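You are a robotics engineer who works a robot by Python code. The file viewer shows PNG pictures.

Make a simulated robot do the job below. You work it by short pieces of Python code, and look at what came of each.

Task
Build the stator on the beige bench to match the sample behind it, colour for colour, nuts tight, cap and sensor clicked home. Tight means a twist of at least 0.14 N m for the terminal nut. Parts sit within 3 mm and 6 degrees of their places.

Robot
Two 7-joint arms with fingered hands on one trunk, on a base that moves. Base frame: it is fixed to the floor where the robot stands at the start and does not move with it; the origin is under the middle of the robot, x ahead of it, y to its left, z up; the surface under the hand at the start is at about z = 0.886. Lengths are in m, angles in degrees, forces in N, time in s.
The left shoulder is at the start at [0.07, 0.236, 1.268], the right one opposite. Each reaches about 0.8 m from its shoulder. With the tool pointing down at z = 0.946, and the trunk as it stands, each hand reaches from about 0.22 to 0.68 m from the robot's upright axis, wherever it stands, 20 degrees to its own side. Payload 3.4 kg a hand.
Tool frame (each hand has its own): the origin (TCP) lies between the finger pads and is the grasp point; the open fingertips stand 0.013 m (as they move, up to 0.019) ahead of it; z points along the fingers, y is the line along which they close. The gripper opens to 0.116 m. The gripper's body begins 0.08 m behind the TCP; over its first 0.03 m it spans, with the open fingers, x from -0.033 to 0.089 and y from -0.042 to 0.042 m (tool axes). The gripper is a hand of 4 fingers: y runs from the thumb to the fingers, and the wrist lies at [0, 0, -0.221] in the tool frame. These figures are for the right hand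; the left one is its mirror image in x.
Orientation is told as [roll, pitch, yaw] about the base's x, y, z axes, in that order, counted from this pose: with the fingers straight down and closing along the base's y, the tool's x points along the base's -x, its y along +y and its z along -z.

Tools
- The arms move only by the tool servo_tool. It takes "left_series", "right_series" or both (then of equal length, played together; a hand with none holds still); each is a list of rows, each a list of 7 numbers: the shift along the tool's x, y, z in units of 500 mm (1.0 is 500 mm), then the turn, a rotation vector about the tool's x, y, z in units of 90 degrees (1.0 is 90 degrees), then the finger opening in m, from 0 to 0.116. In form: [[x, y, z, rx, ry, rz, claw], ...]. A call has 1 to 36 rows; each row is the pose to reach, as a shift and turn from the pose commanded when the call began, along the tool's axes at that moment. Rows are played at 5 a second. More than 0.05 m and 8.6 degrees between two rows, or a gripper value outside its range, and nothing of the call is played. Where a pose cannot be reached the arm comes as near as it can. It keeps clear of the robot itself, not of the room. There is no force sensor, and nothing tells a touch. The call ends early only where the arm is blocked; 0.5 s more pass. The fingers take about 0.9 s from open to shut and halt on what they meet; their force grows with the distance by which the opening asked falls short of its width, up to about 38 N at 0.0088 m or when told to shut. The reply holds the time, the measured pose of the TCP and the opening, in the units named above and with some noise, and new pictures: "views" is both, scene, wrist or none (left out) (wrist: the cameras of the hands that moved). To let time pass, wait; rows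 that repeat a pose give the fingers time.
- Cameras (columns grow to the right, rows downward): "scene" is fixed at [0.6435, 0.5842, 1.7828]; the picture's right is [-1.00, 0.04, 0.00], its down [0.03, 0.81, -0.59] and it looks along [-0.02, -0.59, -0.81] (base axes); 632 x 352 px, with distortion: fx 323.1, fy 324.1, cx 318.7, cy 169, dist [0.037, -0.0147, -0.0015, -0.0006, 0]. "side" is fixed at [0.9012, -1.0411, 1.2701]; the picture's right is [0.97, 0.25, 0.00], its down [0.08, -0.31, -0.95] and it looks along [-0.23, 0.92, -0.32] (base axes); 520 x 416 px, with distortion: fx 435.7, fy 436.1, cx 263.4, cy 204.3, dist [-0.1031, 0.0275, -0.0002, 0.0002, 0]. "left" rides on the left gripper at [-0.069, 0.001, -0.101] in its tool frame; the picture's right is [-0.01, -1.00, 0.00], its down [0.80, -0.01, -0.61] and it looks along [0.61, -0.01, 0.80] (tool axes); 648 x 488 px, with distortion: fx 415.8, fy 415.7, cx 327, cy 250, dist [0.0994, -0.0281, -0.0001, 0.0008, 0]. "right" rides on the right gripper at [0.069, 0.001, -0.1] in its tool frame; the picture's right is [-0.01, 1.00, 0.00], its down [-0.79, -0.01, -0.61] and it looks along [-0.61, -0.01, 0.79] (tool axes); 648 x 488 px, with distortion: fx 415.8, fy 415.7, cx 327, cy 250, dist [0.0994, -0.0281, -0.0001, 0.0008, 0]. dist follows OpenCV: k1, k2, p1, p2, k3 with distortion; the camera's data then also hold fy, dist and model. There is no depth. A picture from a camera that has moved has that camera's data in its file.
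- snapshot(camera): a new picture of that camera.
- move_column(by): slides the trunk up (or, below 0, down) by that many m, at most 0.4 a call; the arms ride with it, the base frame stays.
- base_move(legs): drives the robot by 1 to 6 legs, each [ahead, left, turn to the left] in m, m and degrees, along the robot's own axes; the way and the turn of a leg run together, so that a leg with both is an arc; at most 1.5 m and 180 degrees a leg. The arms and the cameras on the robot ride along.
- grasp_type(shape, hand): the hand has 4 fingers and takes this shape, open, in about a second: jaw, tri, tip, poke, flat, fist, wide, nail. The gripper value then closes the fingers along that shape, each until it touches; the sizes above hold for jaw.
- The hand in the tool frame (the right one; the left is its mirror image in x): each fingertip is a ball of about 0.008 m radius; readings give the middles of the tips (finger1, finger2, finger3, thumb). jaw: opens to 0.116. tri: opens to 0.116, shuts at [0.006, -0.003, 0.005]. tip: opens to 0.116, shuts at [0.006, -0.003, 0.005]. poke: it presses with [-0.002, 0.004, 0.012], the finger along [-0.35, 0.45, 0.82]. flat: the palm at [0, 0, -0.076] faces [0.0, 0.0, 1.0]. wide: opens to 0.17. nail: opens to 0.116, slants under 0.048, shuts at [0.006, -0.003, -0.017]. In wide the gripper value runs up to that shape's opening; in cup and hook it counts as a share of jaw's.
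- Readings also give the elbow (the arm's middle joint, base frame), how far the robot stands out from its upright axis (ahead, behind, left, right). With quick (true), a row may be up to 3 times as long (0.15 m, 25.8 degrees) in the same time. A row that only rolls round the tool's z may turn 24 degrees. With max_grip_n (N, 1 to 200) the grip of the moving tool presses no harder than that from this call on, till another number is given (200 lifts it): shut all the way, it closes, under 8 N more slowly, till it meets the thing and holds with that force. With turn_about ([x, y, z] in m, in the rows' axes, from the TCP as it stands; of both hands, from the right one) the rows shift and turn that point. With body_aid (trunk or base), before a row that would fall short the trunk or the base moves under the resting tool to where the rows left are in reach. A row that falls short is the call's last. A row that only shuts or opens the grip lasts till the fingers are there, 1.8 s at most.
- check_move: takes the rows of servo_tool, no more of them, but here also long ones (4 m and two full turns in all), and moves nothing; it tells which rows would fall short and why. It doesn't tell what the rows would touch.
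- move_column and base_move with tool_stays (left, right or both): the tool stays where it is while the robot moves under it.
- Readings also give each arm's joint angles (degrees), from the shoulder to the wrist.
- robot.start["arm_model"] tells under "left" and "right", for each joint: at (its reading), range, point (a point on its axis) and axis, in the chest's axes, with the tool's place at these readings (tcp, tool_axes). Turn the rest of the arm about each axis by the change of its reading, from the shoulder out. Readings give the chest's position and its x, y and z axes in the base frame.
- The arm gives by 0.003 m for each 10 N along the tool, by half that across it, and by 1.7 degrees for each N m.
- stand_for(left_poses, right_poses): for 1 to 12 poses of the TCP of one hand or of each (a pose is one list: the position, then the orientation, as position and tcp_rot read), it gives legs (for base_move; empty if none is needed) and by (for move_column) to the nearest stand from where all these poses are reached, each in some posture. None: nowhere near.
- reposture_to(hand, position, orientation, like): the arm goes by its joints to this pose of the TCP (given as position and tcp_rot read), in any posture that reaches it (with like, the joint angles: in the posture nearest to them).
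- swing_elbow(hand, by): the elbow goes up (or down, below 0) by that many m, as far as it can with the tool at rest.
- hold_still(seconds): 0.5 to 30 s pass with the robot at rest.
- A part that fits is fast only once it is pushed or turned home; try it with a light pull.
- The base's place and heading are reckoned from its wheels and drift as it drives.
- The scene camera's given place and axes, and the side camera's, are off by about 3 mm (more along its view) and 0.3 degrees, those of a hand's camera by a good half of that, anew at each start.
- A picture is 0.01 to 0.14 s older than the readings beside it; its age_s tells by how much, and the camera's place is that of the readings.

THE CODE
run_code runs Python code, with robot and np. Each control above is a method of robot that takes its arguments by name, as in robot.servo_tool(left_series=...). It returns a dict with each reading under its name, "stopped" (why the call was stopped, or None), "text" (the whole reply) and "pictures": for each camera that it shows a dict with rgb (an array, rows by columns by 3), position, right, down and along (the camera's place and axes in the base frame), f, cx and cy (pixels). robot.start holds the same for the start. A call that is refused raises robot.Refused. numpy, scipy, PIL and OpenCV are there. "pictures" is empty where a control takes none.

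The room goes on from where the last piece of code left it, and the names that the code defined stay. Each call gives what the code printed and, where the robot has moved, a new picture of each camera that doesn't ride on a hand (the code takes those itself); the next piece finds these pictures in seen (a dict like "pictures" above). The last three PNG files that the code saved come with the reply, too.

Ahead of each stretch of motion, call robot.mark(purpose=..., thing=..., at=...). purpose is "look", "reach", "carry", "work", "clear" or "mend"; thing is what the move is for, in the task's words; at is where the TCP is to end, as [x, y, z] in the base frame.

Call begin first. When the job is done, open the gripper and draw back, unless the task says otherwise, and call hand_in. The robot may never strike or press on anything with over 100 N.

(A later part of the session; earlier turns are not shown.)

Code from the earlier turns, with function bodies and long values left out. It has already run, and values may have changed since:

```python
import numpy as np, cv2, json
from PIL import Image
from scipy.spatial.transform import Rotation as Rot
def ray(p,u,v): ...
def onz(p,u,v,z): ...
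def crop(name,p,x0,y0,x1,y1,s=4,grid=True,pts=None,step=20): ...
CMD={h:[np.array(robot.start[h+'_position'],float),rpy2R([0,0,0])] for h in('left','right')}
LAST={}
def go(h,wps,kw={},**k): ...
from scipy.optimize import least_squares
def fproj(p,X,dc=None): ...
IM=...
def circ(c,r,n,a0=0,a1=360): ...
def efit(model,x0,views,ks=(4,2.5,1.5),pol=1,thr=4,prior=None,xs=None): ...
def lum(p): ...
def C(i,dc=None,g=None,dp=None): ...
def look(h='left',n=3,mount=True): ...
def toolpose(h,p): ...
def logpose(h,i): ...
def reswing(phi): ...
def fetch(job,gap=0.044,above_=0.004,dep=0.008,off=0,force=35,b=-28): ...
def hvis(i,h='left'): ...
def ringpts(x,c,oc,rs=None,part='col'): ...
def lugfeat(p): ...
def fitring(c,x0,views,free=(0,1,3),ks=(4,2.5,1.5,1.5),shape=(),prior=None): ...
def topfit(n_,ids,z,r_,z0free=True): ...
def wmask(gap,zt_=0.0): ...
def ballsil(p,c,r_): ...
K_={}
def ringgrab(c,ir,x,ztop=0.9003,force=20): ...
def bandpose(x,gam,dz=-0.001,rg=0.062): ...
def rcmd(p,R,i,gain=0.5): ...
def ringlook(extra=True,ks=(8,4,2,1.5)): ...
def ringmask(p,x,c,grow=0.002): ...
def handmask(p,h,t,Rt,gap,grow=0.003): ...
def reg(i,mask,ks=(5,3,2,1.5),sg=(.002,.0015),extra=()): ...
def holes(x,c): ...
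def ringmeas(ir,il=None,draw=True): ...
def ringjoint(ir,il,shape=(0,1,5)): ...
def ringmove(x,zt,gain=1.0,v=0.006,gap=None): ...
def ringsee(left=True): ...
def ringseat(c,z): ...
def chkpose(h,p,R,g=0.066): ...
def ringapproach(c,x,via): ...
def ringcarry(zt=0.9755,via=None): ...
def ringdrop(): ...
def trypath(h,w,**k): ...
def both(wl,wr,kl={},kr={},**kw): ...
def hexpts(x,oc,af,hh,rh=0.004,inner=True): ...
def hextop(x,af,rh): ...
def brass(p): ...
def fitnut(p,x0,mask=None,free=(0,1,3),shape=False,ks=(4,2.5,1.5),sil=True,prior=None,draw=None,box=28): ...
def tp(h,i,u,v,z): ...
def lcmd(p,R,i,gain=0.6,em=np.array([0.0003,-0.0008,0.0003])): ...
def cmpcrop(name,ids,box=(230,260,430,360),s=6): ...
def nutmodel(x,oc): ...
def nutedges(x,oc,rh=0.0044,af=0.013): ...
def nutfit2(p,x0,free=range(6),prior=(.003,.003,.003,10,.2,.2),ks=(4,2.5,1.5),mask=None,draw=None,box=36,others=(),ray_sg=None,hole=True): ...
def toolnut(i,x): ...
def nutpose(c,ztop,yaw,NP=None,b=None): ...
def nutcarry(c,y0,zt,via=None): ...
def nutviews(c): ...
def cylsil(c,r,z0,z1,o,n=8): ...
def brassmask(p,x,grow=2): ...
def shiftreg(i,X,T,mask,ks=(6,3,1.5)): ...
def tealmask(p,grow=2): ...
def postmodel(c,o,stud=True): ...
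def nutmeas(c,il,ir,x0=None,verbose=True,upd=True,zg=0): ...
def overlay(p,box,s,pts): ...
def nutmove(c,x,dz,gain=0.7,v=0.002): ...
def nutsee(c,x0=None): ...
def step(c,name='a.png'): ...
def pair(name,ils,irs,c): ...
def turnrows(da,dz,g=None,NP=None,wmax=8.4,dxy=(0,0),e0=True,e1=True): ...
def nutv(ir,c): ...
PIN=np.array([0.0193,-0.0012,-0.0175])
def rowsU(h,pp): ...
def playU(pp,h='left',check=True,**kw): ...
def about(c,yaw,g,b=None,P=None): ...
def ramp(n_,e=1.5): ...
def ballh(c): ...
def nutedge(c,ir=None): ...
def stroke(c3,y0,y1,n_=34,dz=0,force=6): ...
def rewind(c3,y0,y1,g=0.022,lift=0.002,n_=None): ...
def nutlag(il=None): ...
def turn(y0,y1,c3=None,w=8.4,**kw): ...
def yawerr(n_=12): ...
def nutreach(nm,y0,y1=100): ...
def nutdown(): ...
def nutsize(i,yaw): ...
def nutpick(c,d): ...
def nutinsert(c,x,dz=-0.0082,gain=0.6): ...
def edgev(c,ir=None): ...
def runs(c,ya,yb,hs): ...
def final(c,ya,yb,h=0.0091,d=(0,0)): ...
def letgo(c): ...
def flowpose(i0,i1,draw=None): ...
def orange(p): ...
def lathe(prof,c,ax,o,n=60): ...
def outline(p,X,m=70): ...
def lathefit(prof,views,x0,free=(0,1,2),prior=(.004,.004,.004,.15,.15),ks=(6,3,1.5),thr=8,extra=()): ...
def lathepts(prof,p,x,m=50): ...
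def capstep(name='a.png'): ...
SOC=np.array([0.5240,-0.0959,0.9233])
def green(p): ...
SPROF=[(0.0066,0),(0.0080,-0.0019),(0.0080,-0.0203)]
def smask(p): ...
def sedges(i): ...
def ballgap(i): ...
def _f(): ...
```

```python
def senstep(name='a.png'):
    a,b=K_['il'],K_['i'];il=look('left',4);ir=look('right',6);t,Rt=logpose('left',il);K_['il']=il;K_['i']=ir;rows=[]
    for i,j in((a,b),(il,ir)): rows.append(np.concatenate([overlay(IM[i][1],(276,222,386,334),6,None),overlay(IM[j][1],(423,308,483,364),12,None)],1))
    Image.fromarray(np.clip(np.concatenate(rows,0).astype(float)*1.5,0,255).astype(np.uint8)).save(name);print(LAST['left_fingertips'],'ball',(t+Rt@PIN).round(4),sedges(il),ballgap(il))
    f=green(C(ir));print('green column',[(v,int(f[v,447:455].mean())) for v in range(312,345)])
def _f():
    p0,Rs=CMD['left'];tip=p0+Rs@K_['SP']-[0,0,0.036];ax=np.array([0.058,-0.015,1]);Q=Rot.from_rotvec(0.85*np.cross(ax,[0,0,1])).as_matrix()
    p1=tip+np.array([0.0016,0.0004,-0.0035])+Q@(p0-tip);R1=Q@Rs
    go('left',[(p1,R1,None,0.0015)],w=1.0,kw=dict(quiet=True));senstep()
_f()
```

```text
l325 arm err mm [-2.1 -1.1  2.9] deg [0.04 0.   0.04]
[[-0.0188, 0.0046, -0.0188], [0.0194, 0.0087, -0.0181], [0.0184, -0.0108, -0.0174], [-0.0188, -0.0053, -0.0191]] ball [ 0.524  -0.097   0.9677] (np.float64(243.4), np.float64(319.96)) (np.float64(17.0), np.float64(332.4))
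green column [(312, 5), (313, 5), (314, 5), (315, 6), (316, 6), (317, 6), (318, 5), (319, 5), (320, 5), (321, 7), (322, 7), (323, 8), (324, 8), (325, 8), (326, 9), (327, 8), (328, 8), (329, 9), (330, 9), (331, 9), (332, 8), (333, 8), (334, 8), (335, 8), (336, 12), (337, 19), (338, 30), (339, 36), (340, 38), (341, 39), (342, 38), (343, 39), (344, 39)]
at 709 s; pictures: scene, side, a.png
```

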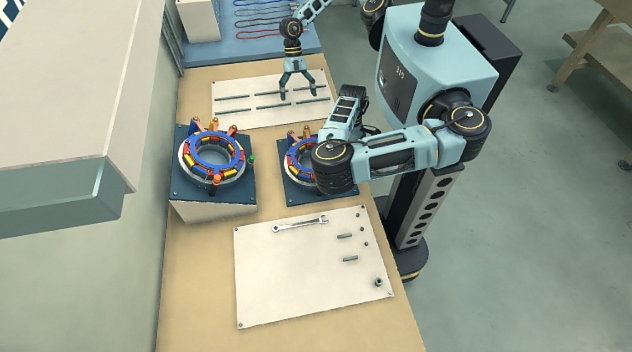

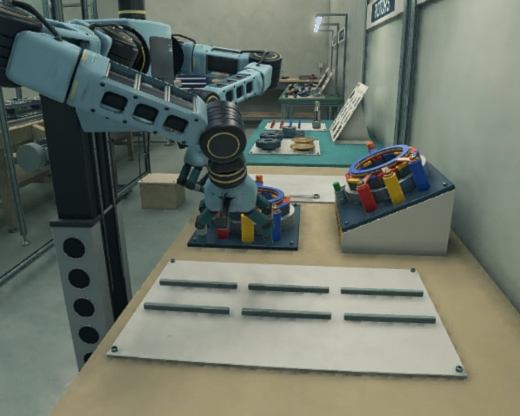

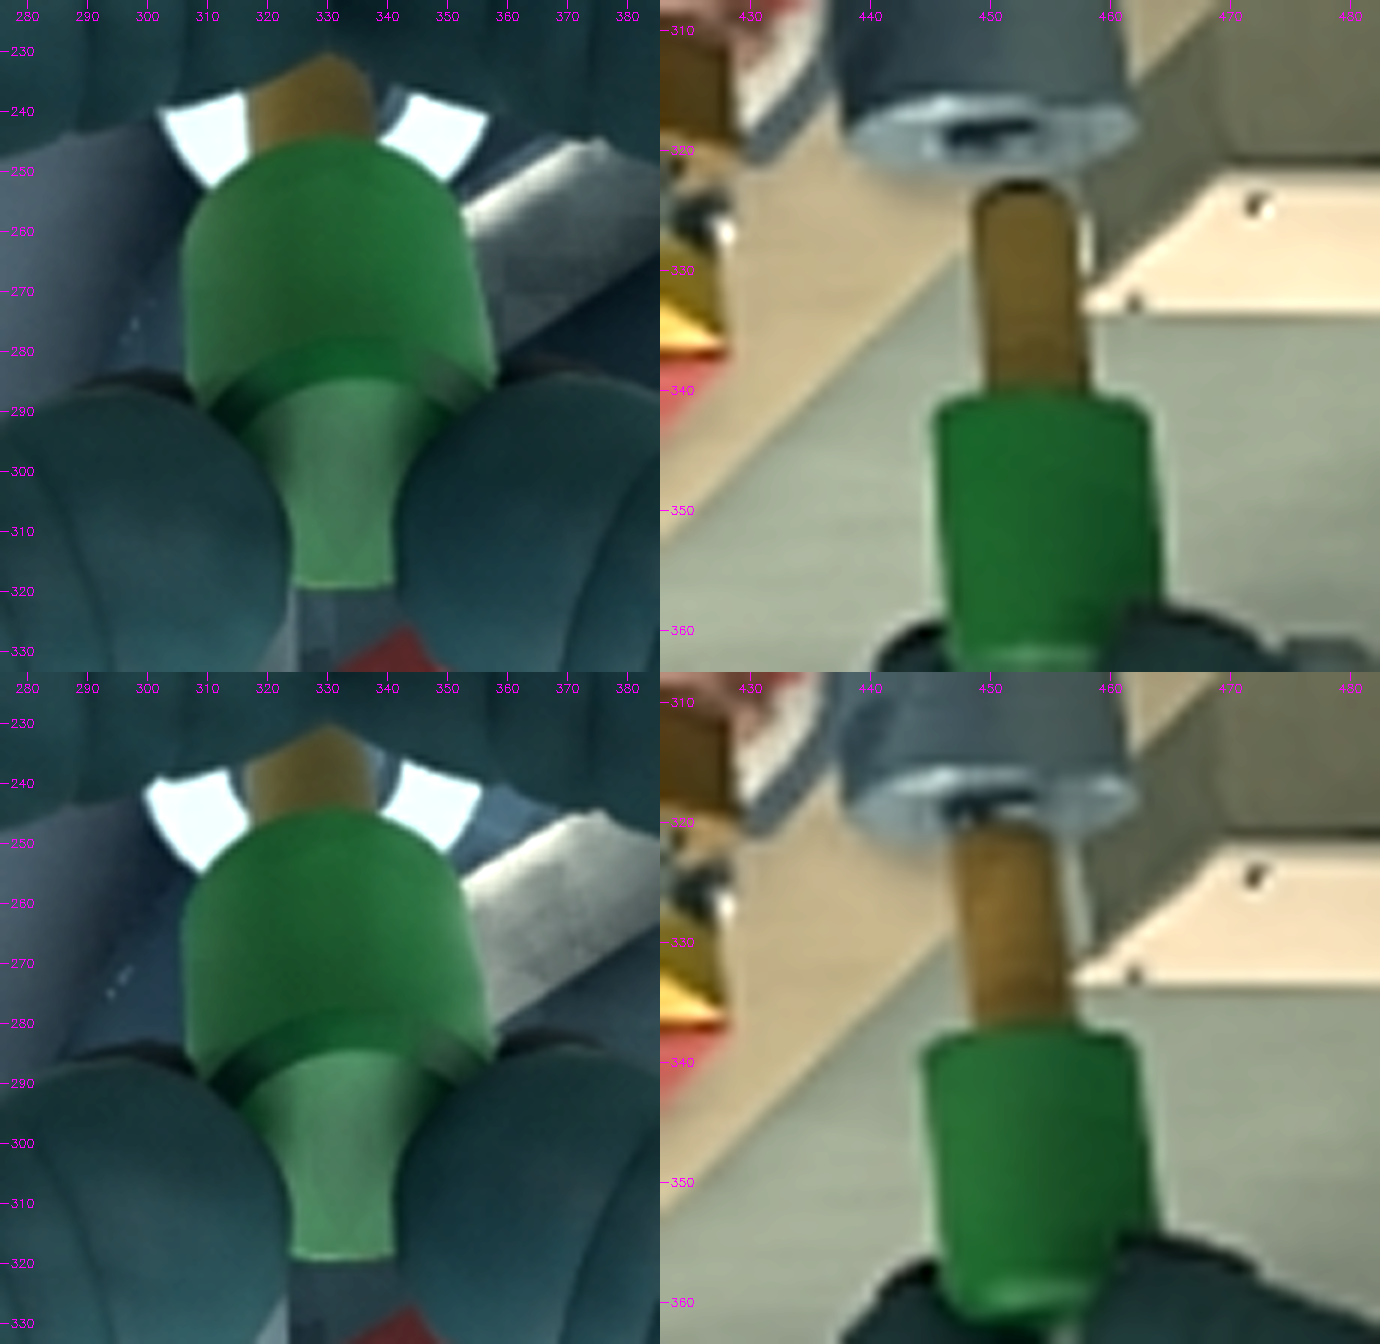

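```python
def _f():
    p0,Rs=CMD['left'];d=np.array([0.0008,-0.0003,0])
    go('left',[(p0+d+[0,0,-0.0012],Rs,None,0.001),(p0+d+[0,0,-0.006],Rs,None,0.0016),(p0+d+[0,0,-0.0145],Rs,None,0.0025)],blend=0.0006,kw=dict(quiet=True));senstep()
_f()
```

```text
l327 arm err mm [-0.5  0.8  2.1] deg [-0.03  0.19  0.06]
[[-0.0188, 0.0046, -0.0188], [0.0194, 0.0087, -0.0181], [0.0184, -0.0108, -0.0174], [-0.0188, -0.0053, -0.0191]] ball [ 0.5265 -0.0954  0.9523] (np.float64(243.39), np.float64(319.82)) (np.float64(16.9), np.float64(332.6))
green column [(312, 5), (313, 5), (314, 5), (315, 6), (316, 6), (317, 6), (318, 5), (319, 6), (320, 11), (321, 19), (322, 28), (323, 33), (324, 35), (325, 35), (326, 35), (327, 35), (328, 35), (329, 35), (330, 35), (331, 35), (332, 36), (333, 35), (334, 35), (335, 35), (336, 35), (337, 34), (338, 34), (339, 34), (340, 34), (341, 34), (342, 33), (343, 30), (344, 24)]
at 712 s; pictures: scene, side, a.png
```

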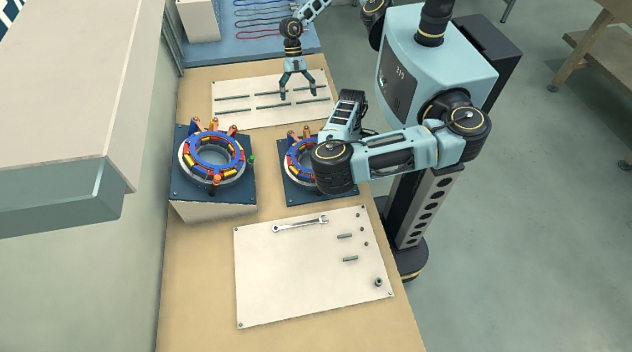

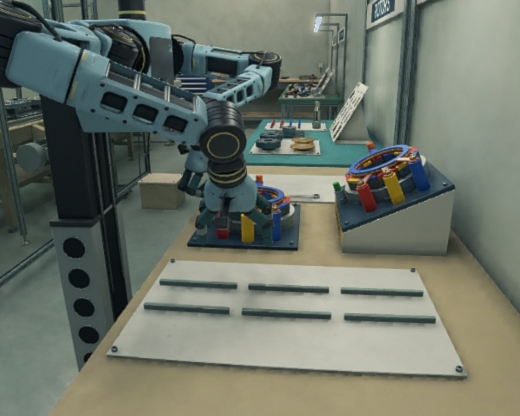

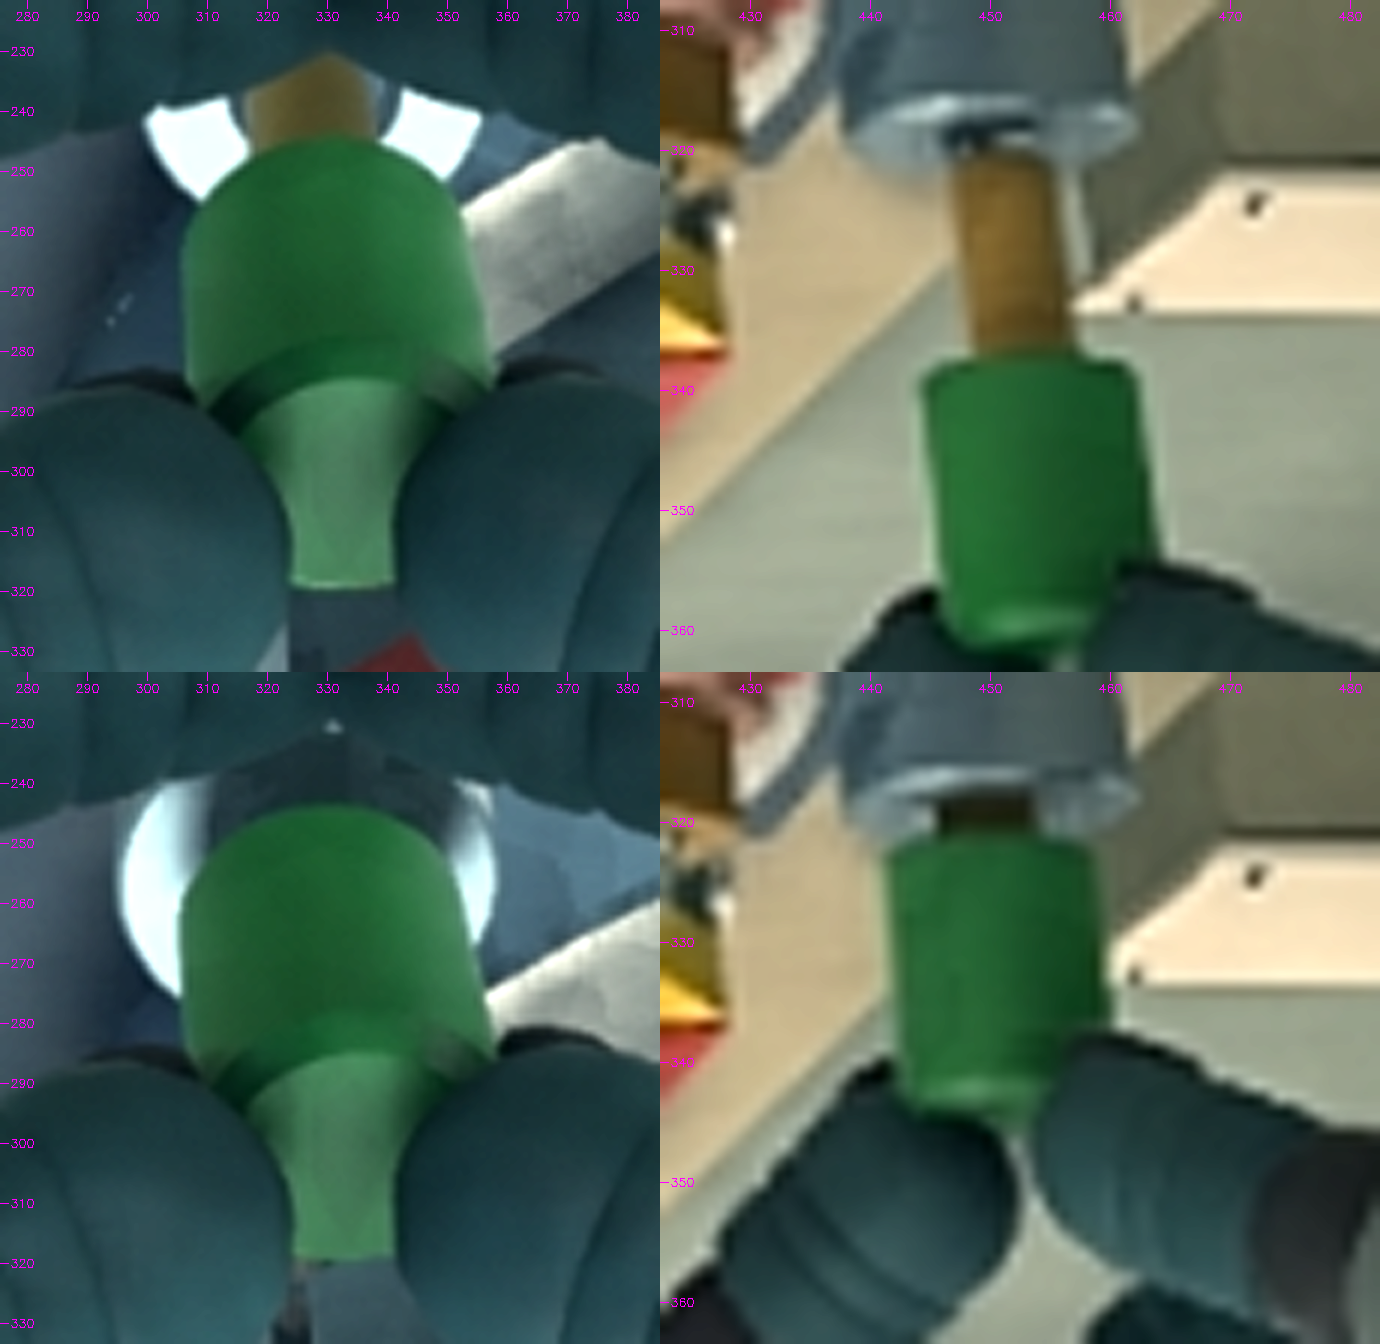

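```python
def _f():
    p0,Rs=CMD['left'];d=np.array([-0.0002,-0.0004,0])
    robot.mark(purpose='work',thing='sensor',at=[float(v) for v in p0+[0,0,-0.005]])
    go('left',[(p0+d+[0,0,-0.003],Rs,None,0.0015),(p0+d+[0,0,-0.0125],Rs,None,0.0015)],blend=0.001,kw=dict(quiet=True,max_grip_n=18));senstep()
_f()
```

```text
l329 arm err mm [-3.2 -0.1  6.6] deg [-0.3  -0.65 -0.02]
[[-0.0188, 0.0046, -0.0188], [0.0184, 0.0088, -0.0205], [0.0195, -0.0121, -0.0186], [-0.0188, -0.0053, -0.0191]] ball [ 0.5234 -0.0966  0.9447] (np.float64(247.81), np.float64(325.59)) (np.float64(20.3), np.float64(333.5))
green column [(312, 5), (313, 6), (314, 5), (315, 6), (316, 10), (317, 16), (318, 24), (319, 29), (320, 31), (321, 32), (322, 33), (323, 34), (324, 34), (325, 35), (326, 35), (327, 35), (328, 35), (329, 35), (330, 35), (331, 35), (332, 35), (333, 34), (334, 34), (335, 33), (336, 33), (337, 34), (338, 35), (339, 33), (340, 29), (341, 23), (342, 15), (343, 10), (344, 7)]
at 714 s; pictures: scene, side, a.png
```

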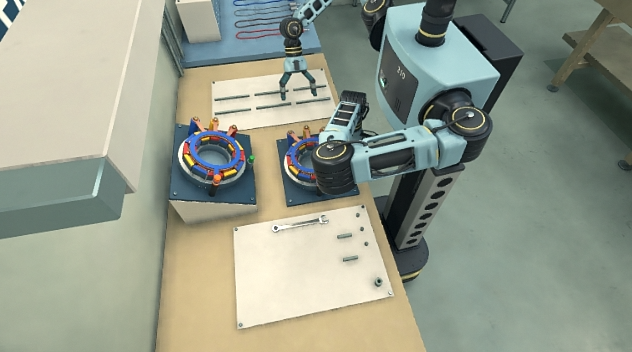

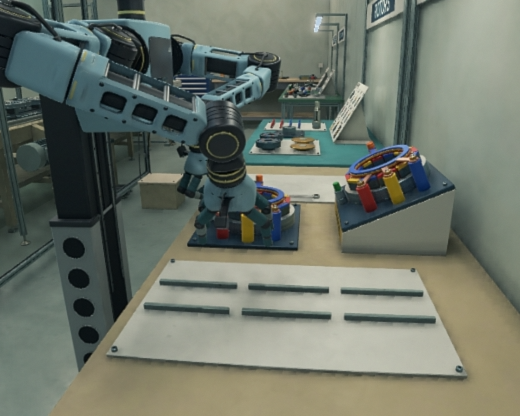

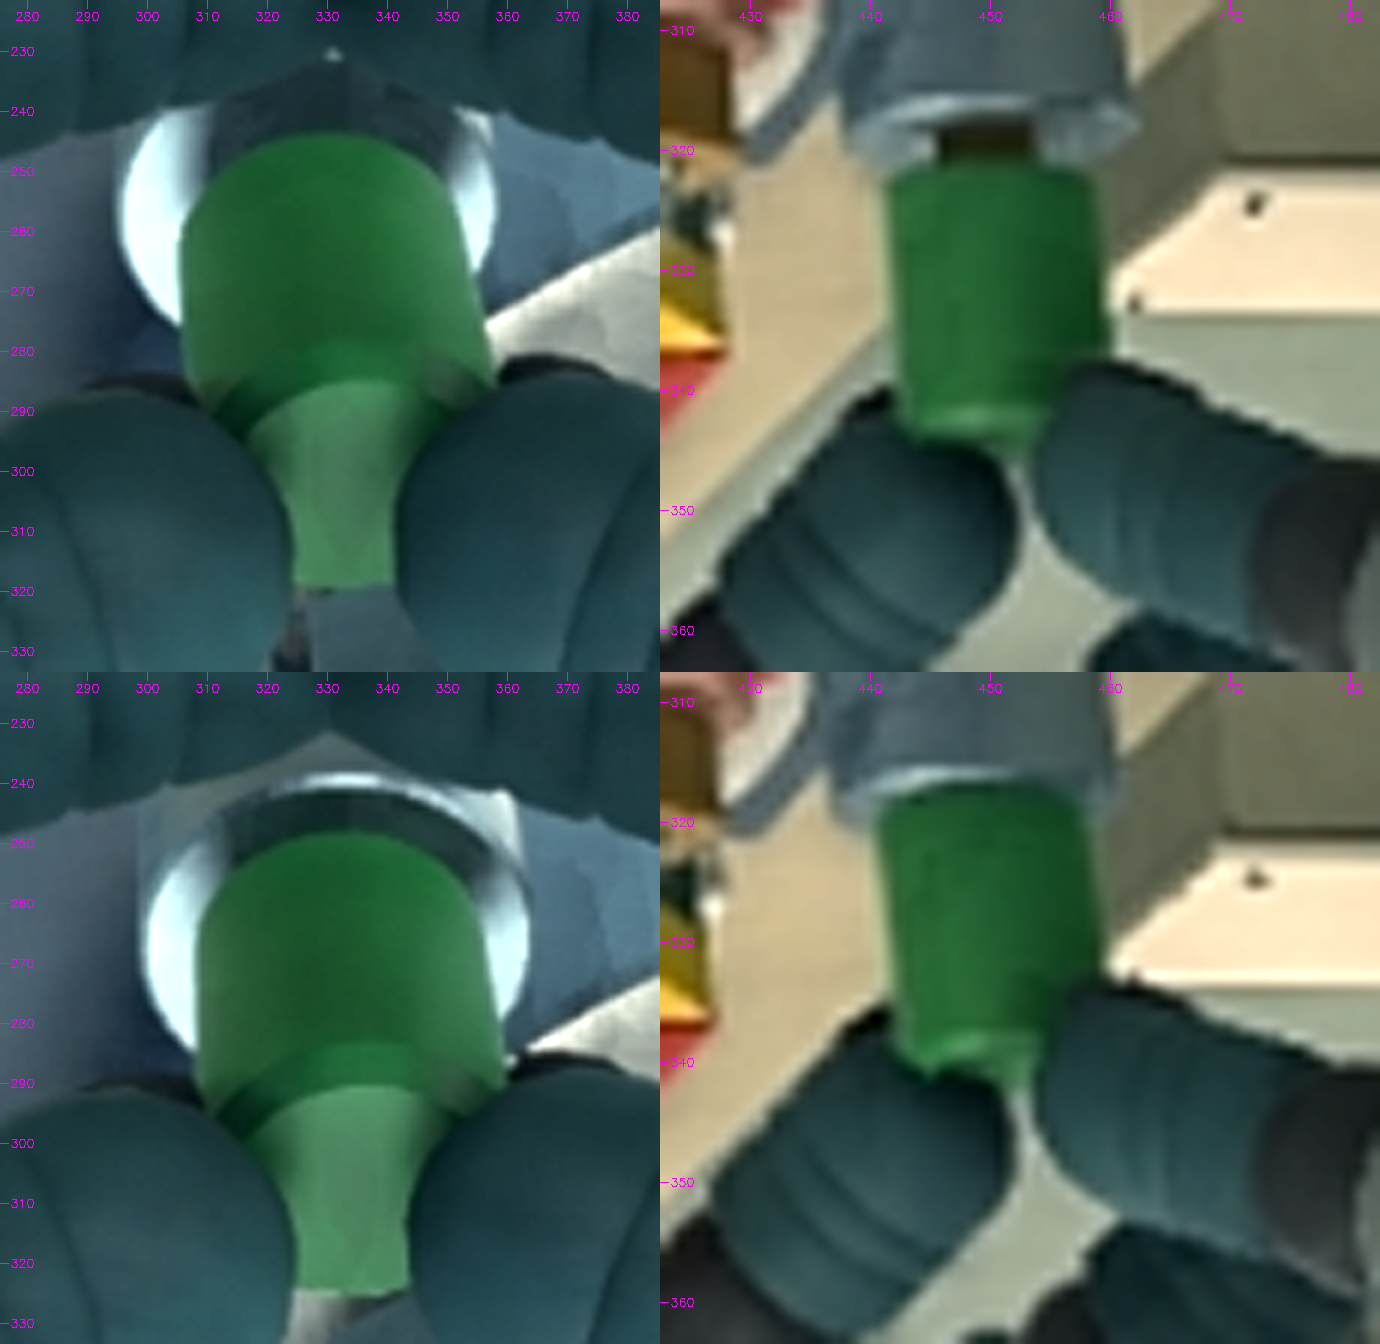

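```python
def _f():
    p0,Rs=CMD['left']
    go('left',[(p0+[0.0003,0.0003,-0.0042],Rs,None,0.0012)],kw=dict(quiet=True,max_grip_n=25));senstep()
_f()
```

```text
l331 arm err mm [-2.2 -2.5 11.9] deg [-0.45 -0.97 -0.03]
[[-0.0188, 0.0046, -0.0188], [0.0181, 0.0091, -0.0212], [0.0195, -0.0121, -0.0186], [-0.0188, -0.0053, -0.0191]] ball [ 0.5246 -0.0987  0.9459] (np.float64(249.07), np.float64(327.14)) (np.float64(21.7), np.float64(334.3))
green column [(312, 5), (313, 5), (314, 5), (315, 7), (316, 10), (317, 17), (318, 24), (319, 28), (320, 31), (321, 32), (322, 32), (323, 33), (324, 33), (325, 33), (326, 34), (327, 33), (328, 33), (329, 33), (330, 33), (331, 33), (332, 33), (333, 33), (334, 32), (335, 32), (336, 32), (337, 33), (338, 34), (339, 34), (340, 30), (341, 23), (342, 15), (343, 10), (344, 7)]
at 715 s; pictures: scene, side, a.png
```

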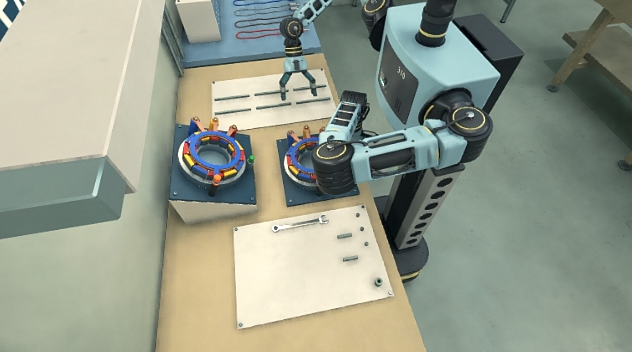

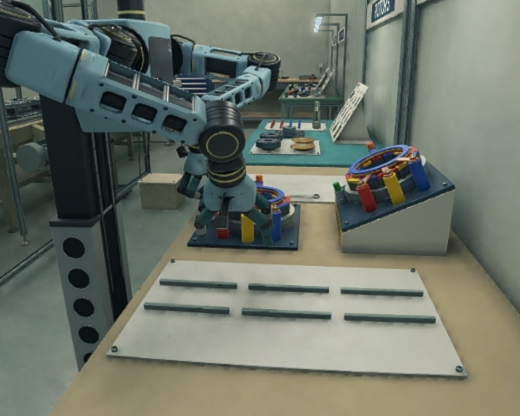

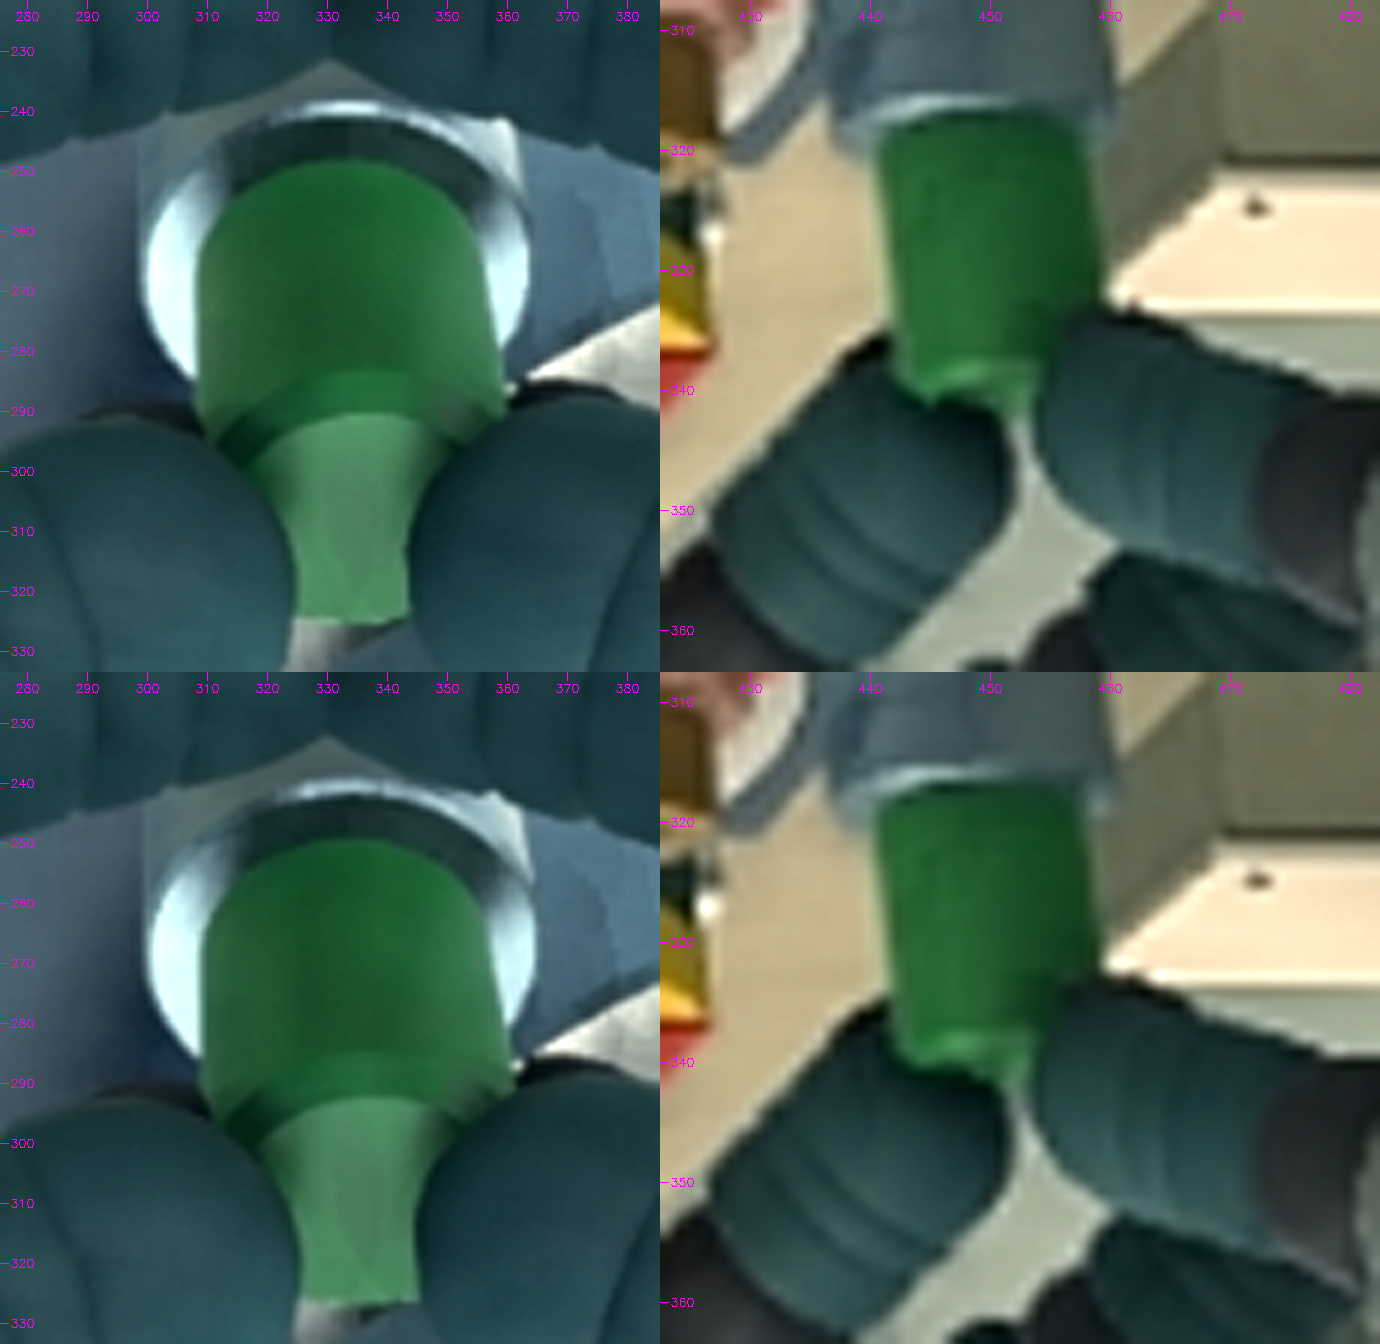

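```python
def gapfit(il,ir):
    p=C(il);t,Rt=toolpose('left',IM[il][1])
    x,q=lathefit(SPROF,[(p,green(p),smask(p))],[*(t+Rt@[0.0195,-0.002,-0.0135]),0,0],free=(0,1,2),prior=(.003,.003,.002,.04,.04),thr=4);print('head',x.round(4),q)
    o=p['position'];a0=np.degrees(np.arctan2(o[1]-x[1],o[0]-x[0]))
    hb,q1=efit(lambda y,p:circ([y[0],y[1],x[2]-0.0203],0.008,24,a0-75,a0+78),x[:2],[(p,green(p),None)],ks=(3,2,1.5),pol=0,xs=[.001,.001])
    L=lum(p) if callable(lum) else None
    rim,q2=efit(lambda y,p:circ([y[0],y[1],x[2]-0.0203],y[2],40,a0-115,a0+118),[*x[:2],0.0112],[(p,L,None)],ks=(3,2,1.5),pol=0,thr=6,xs=[.001]*3)
    d=rim[:2]-hb;u=(o-x[:3])[:2];el=np.arctan2(o[2]-x[2]+0.0203,np.linalg.norm(u));u/=np.linalg.norm(u)
    print('head bottom',hb.round(4),q1,'rim',rim.round(4),q2,'gap mm',round(d@u*np.tan(el)*1000,2),'side',round((d[0]*u[1]-d[1]*u[0])*1000,2))
    crop('a.png',p,290,228,376,300,12,step=10,pts=fproj(p,np.concatenate([circ([*hb,x[2]-0.0203],0.008,30)[0],circ([*rim[:2],x[2]-0.0203],rim[2],40)[0]])))
    crop('b.png',C(ir),430,305,470,345,22,step=5)
gapfit(K_['il'],K_['i'])
```

```text
head [ 0.5263 -0.0973  0.9419  0.      0.    ] (29, 29, 0.08)
head bottom [ 0.5263 -0.0973] (24, 0.06811725892347824) rim [ 0.5263 -0.0974  0.0109] (37, 0.08293122973315034) gap mm 0.04 side -0.15
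at 715 s; pictures: a.png, b.png
```

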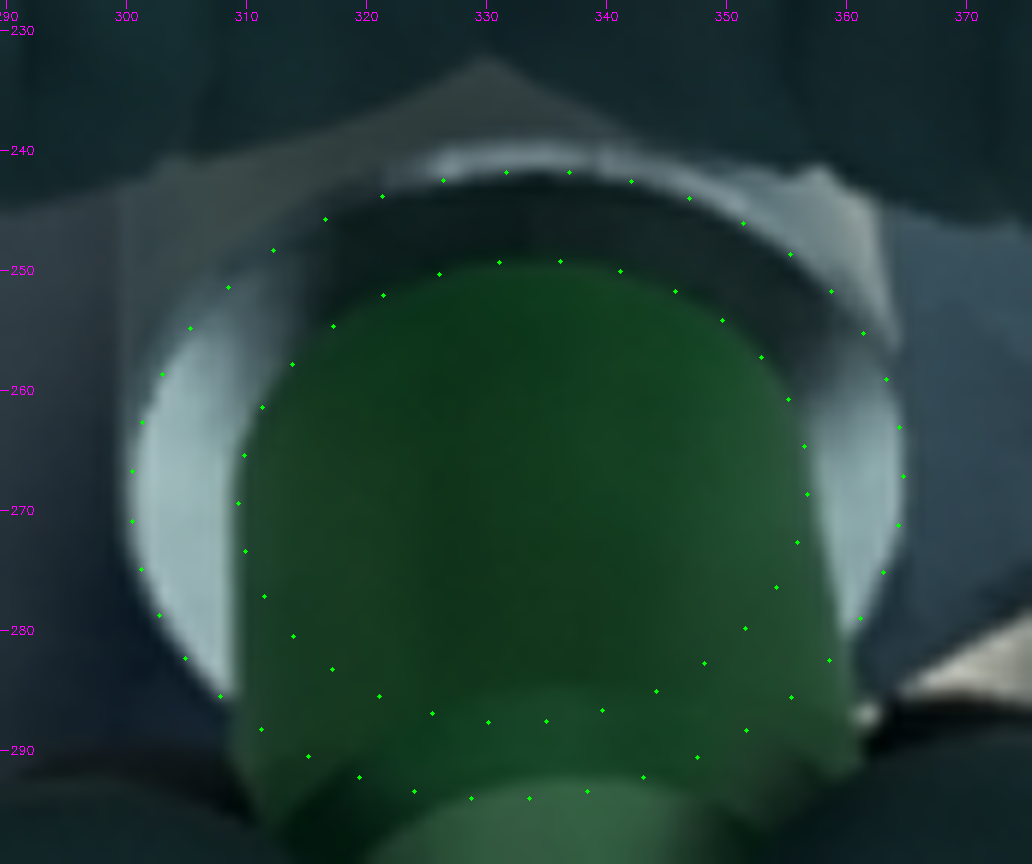

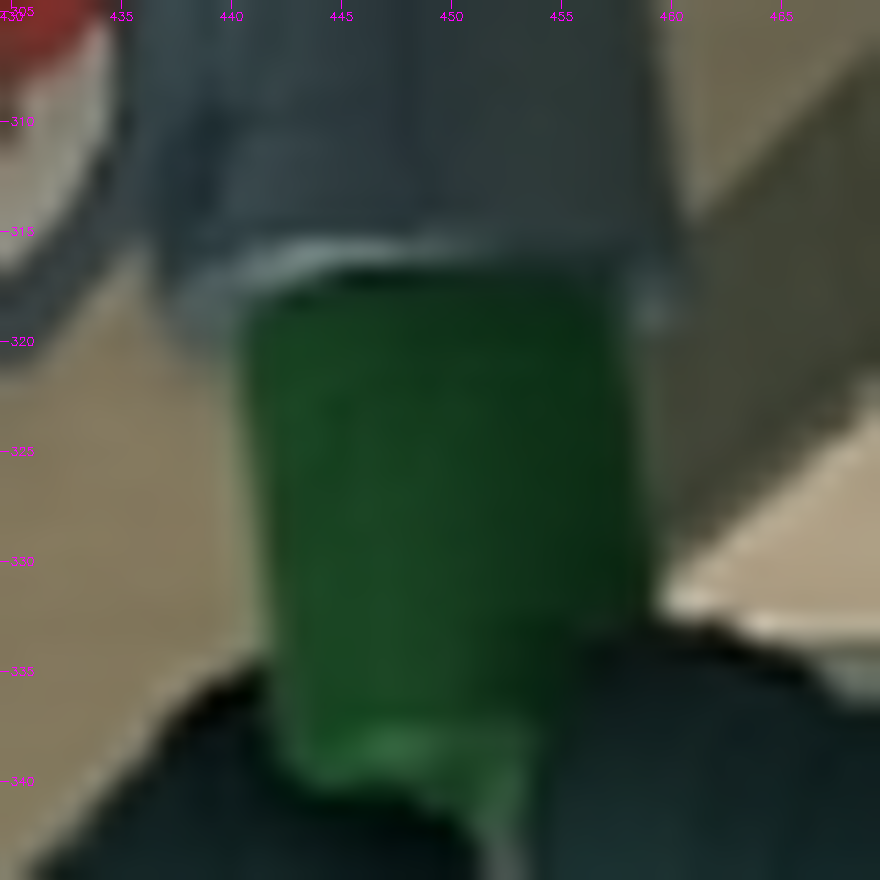

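```python
def _f():
    p0,Rs=CMD['left']
    go('left',[(p0+[0,0,0.0105],Rs,None,0.003),(p0+[0,0,0.0150],Rs,None,0.0012)],blend=0.001,kw=dict(quiet=True,max_grip_n=10));senstep('c.png');gapfit(K_['il'],K_['i'])
_f()
```

```text
l333 arm err mm [-3.1  0.   1.6] deg [0.08 0.32 0.1 ]
[[-0.0185, 0.0062, -0.0181], [0.0191, 0.0098, -0.0182], [0.0181, -0.011, -0.0173], [-0.0193, -0.0059, -0.0182]] ball [ 0.524  -0.0963  0.9501] (np.float64(242.04), np.float64(317.93)) (np.float64(18.7), np.float64(331.0))
green column [(312, 5), (313, 5), (314, 6), (315, 7), (316, 11), (317, 18), (318, 26), (319, 31), (320, 33), (321, 34), (322, 34), (323, 35), (324, 35), (325, 35), (326, 36), (327, 36), (328, 36), (329, 36), (330, 36), (331, 36), (332, 35), (333, 35), (334, 35), (335, 35), (336, 35), (337, 36), (338, 37), (339, 35), (340, 31), (341, 25), (342, 17), (343, 10), (344, 7)]
head [ 0.5235 -0.0955  0.9438  0.      0.    ] (32, 32, 0.17)
head bottom [ 0.5235 -0.0955] (24, 0.06894842952757915) rim [ 0.5233 -0.0955  0.0107] (39, 0.1020186675497205) gap mm 0.24 side -0.12
at 717 s; pictures: scene, side, c.png, a.png, b.png
```

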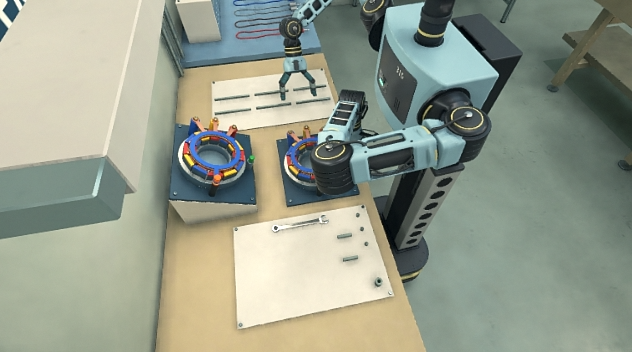

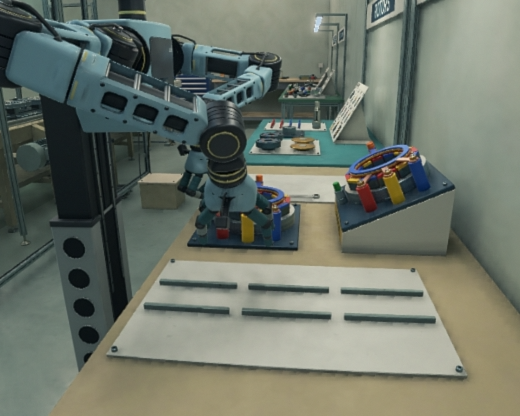

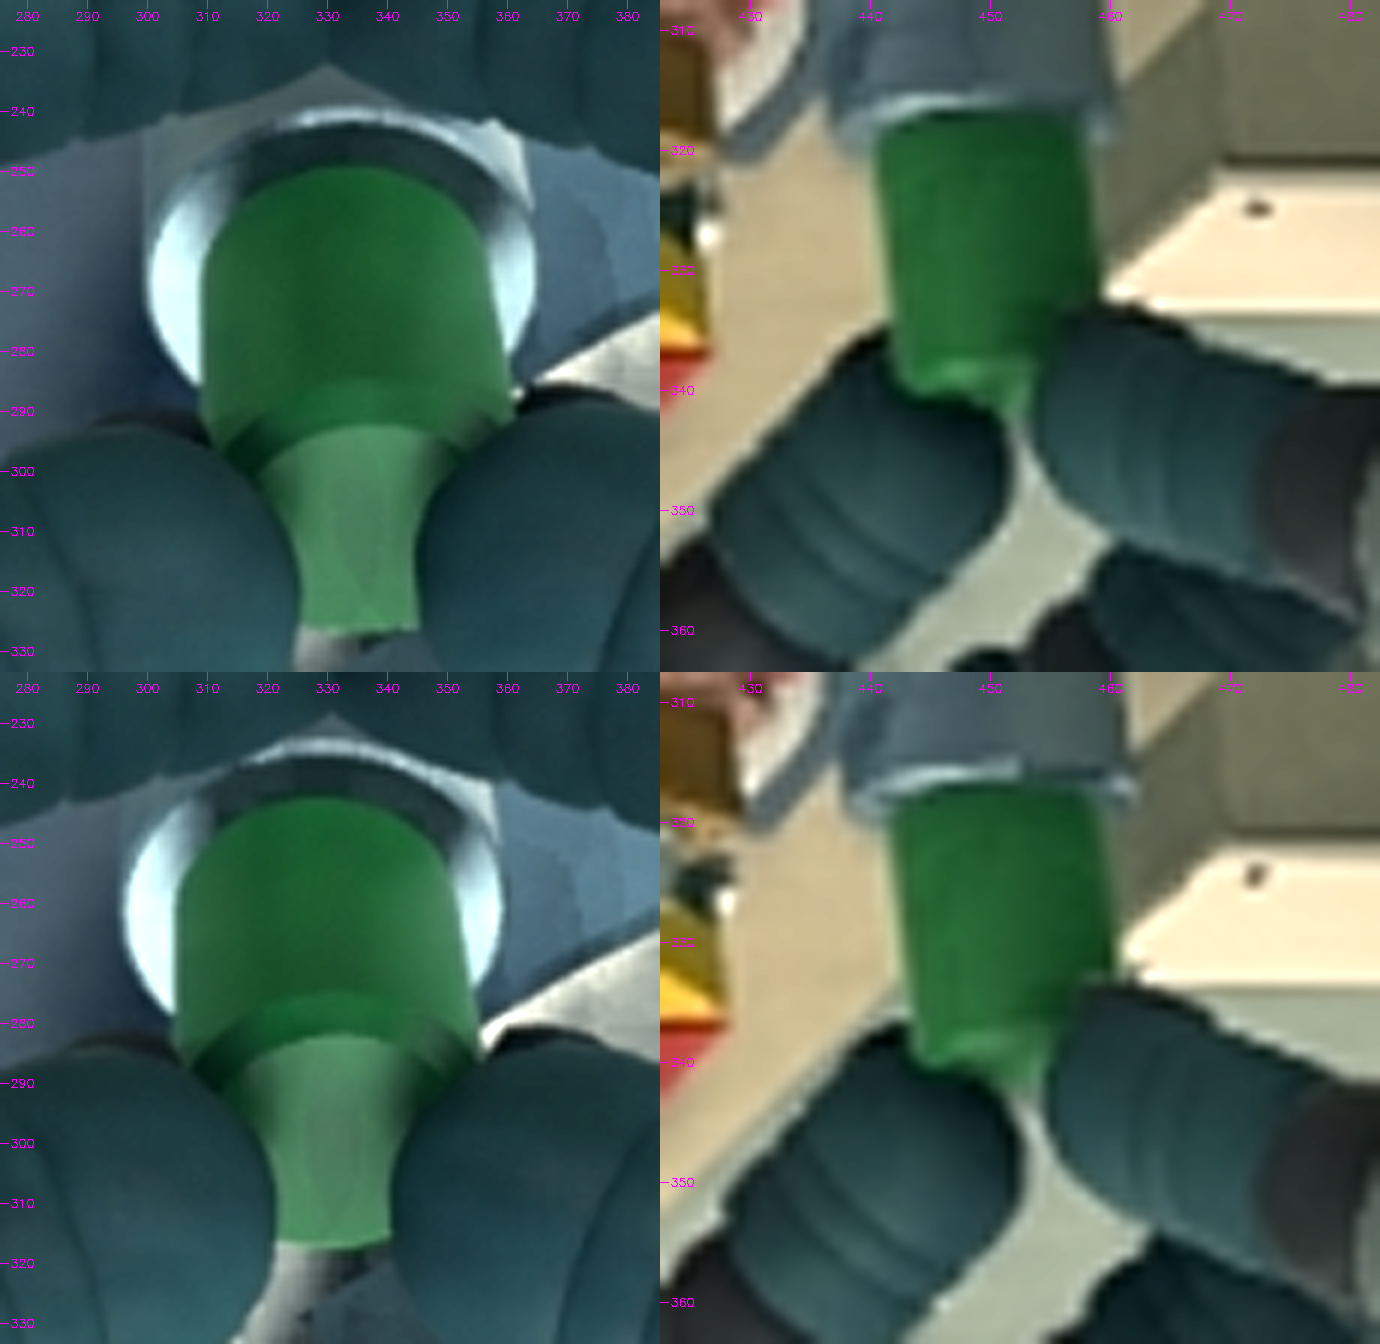

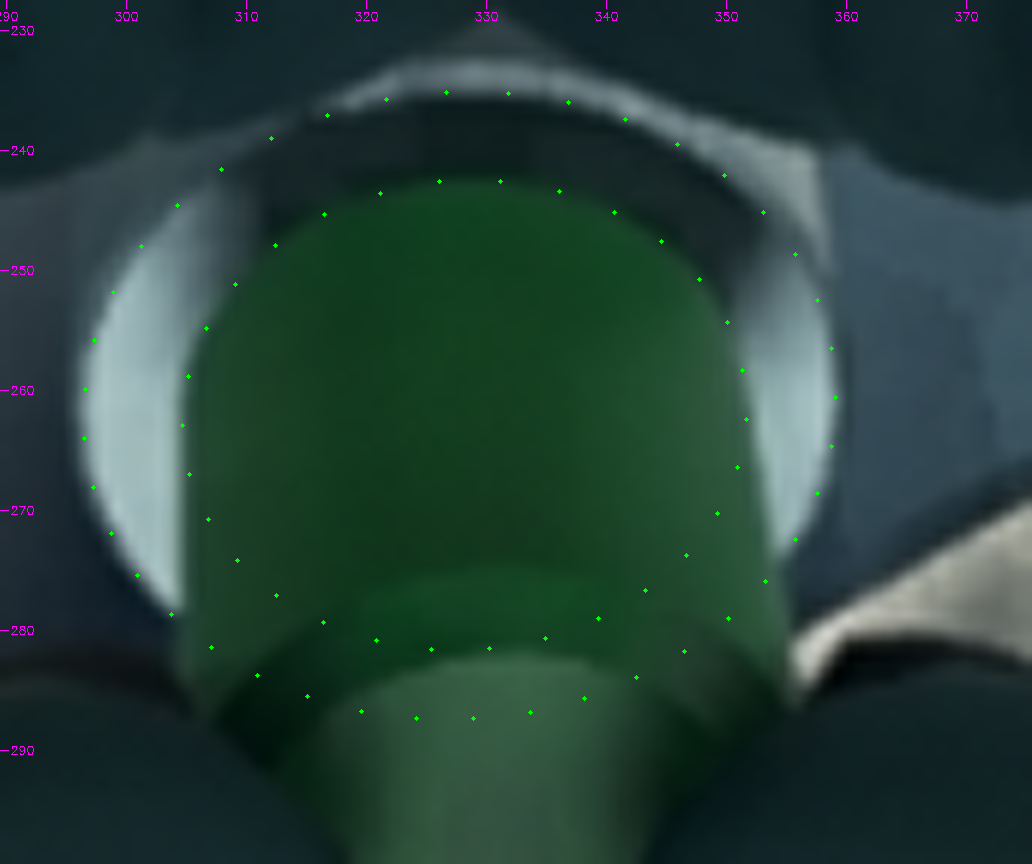

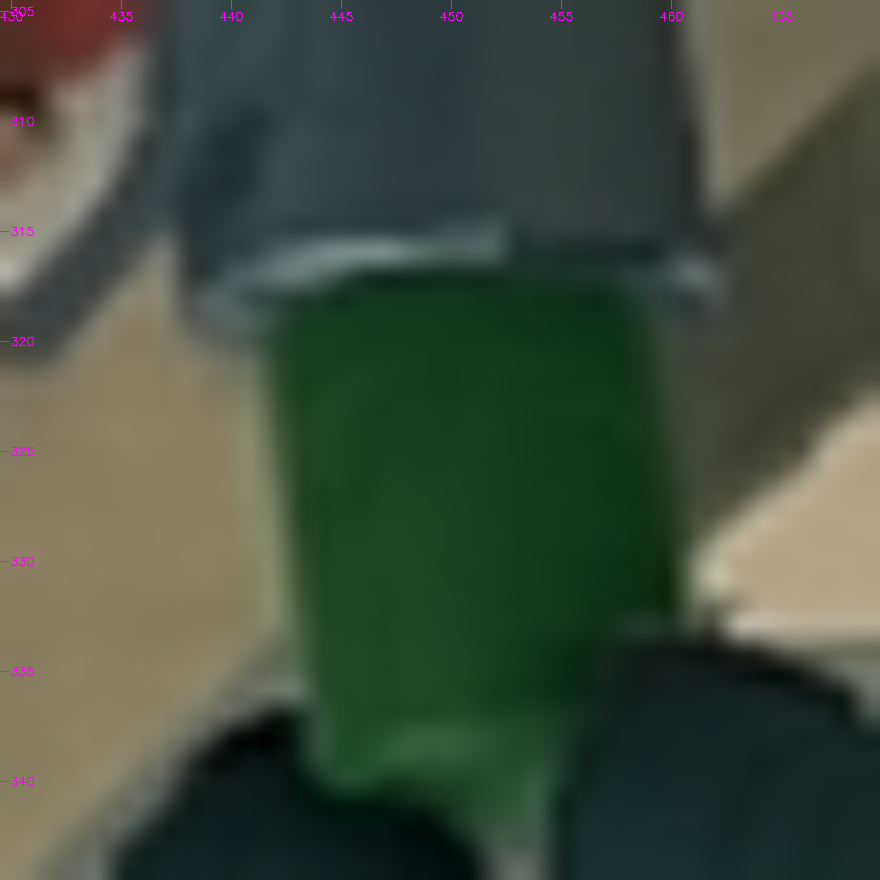

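```python
def _f():
    p0,Rs=CMD['left']
    go('left',[(p0+[0,0,0.0016],Rs,None,0.001)],kw=dict(quiet=True));senstep('c.png')
_f()
```

```text
l335 arm err mm [-2.2 -0.1 -0.1] deg [0.15 0.27 0.02]
[[-0.0185, 0.0062, -0.0181], [0.019, 0.01, -0.0167], [0.0181, -0.011, -0.0173], [-0.0193, -0.0059, -0.0182]] ball [ 0.5248 -0.0965  0.95  ] (np.float64(241.06), np.float64(316.44)) (np.float64(18.7), np.float64(331.1))
green column [(312, 5), (313, 5), (314, 6), (315, 7), (316, 11), (317, 17), (318, 24), (319, 29), (320, 31), (321, 32), (322, 33), (323, 34), (324, 34), (325, 34), (326, 34), (327, 35), (328, 35), (329, 35), (330, 35), (331, 35), (332, 35), (333, 34), (334, 34), (335, 34), (336, 34), (337, 35), (338, 36), (339, 35), (340, 32), (341, 26), (342, 18), (343, 11), (344, 7)]
at 718 s; pictures: scene, side, c.png
```

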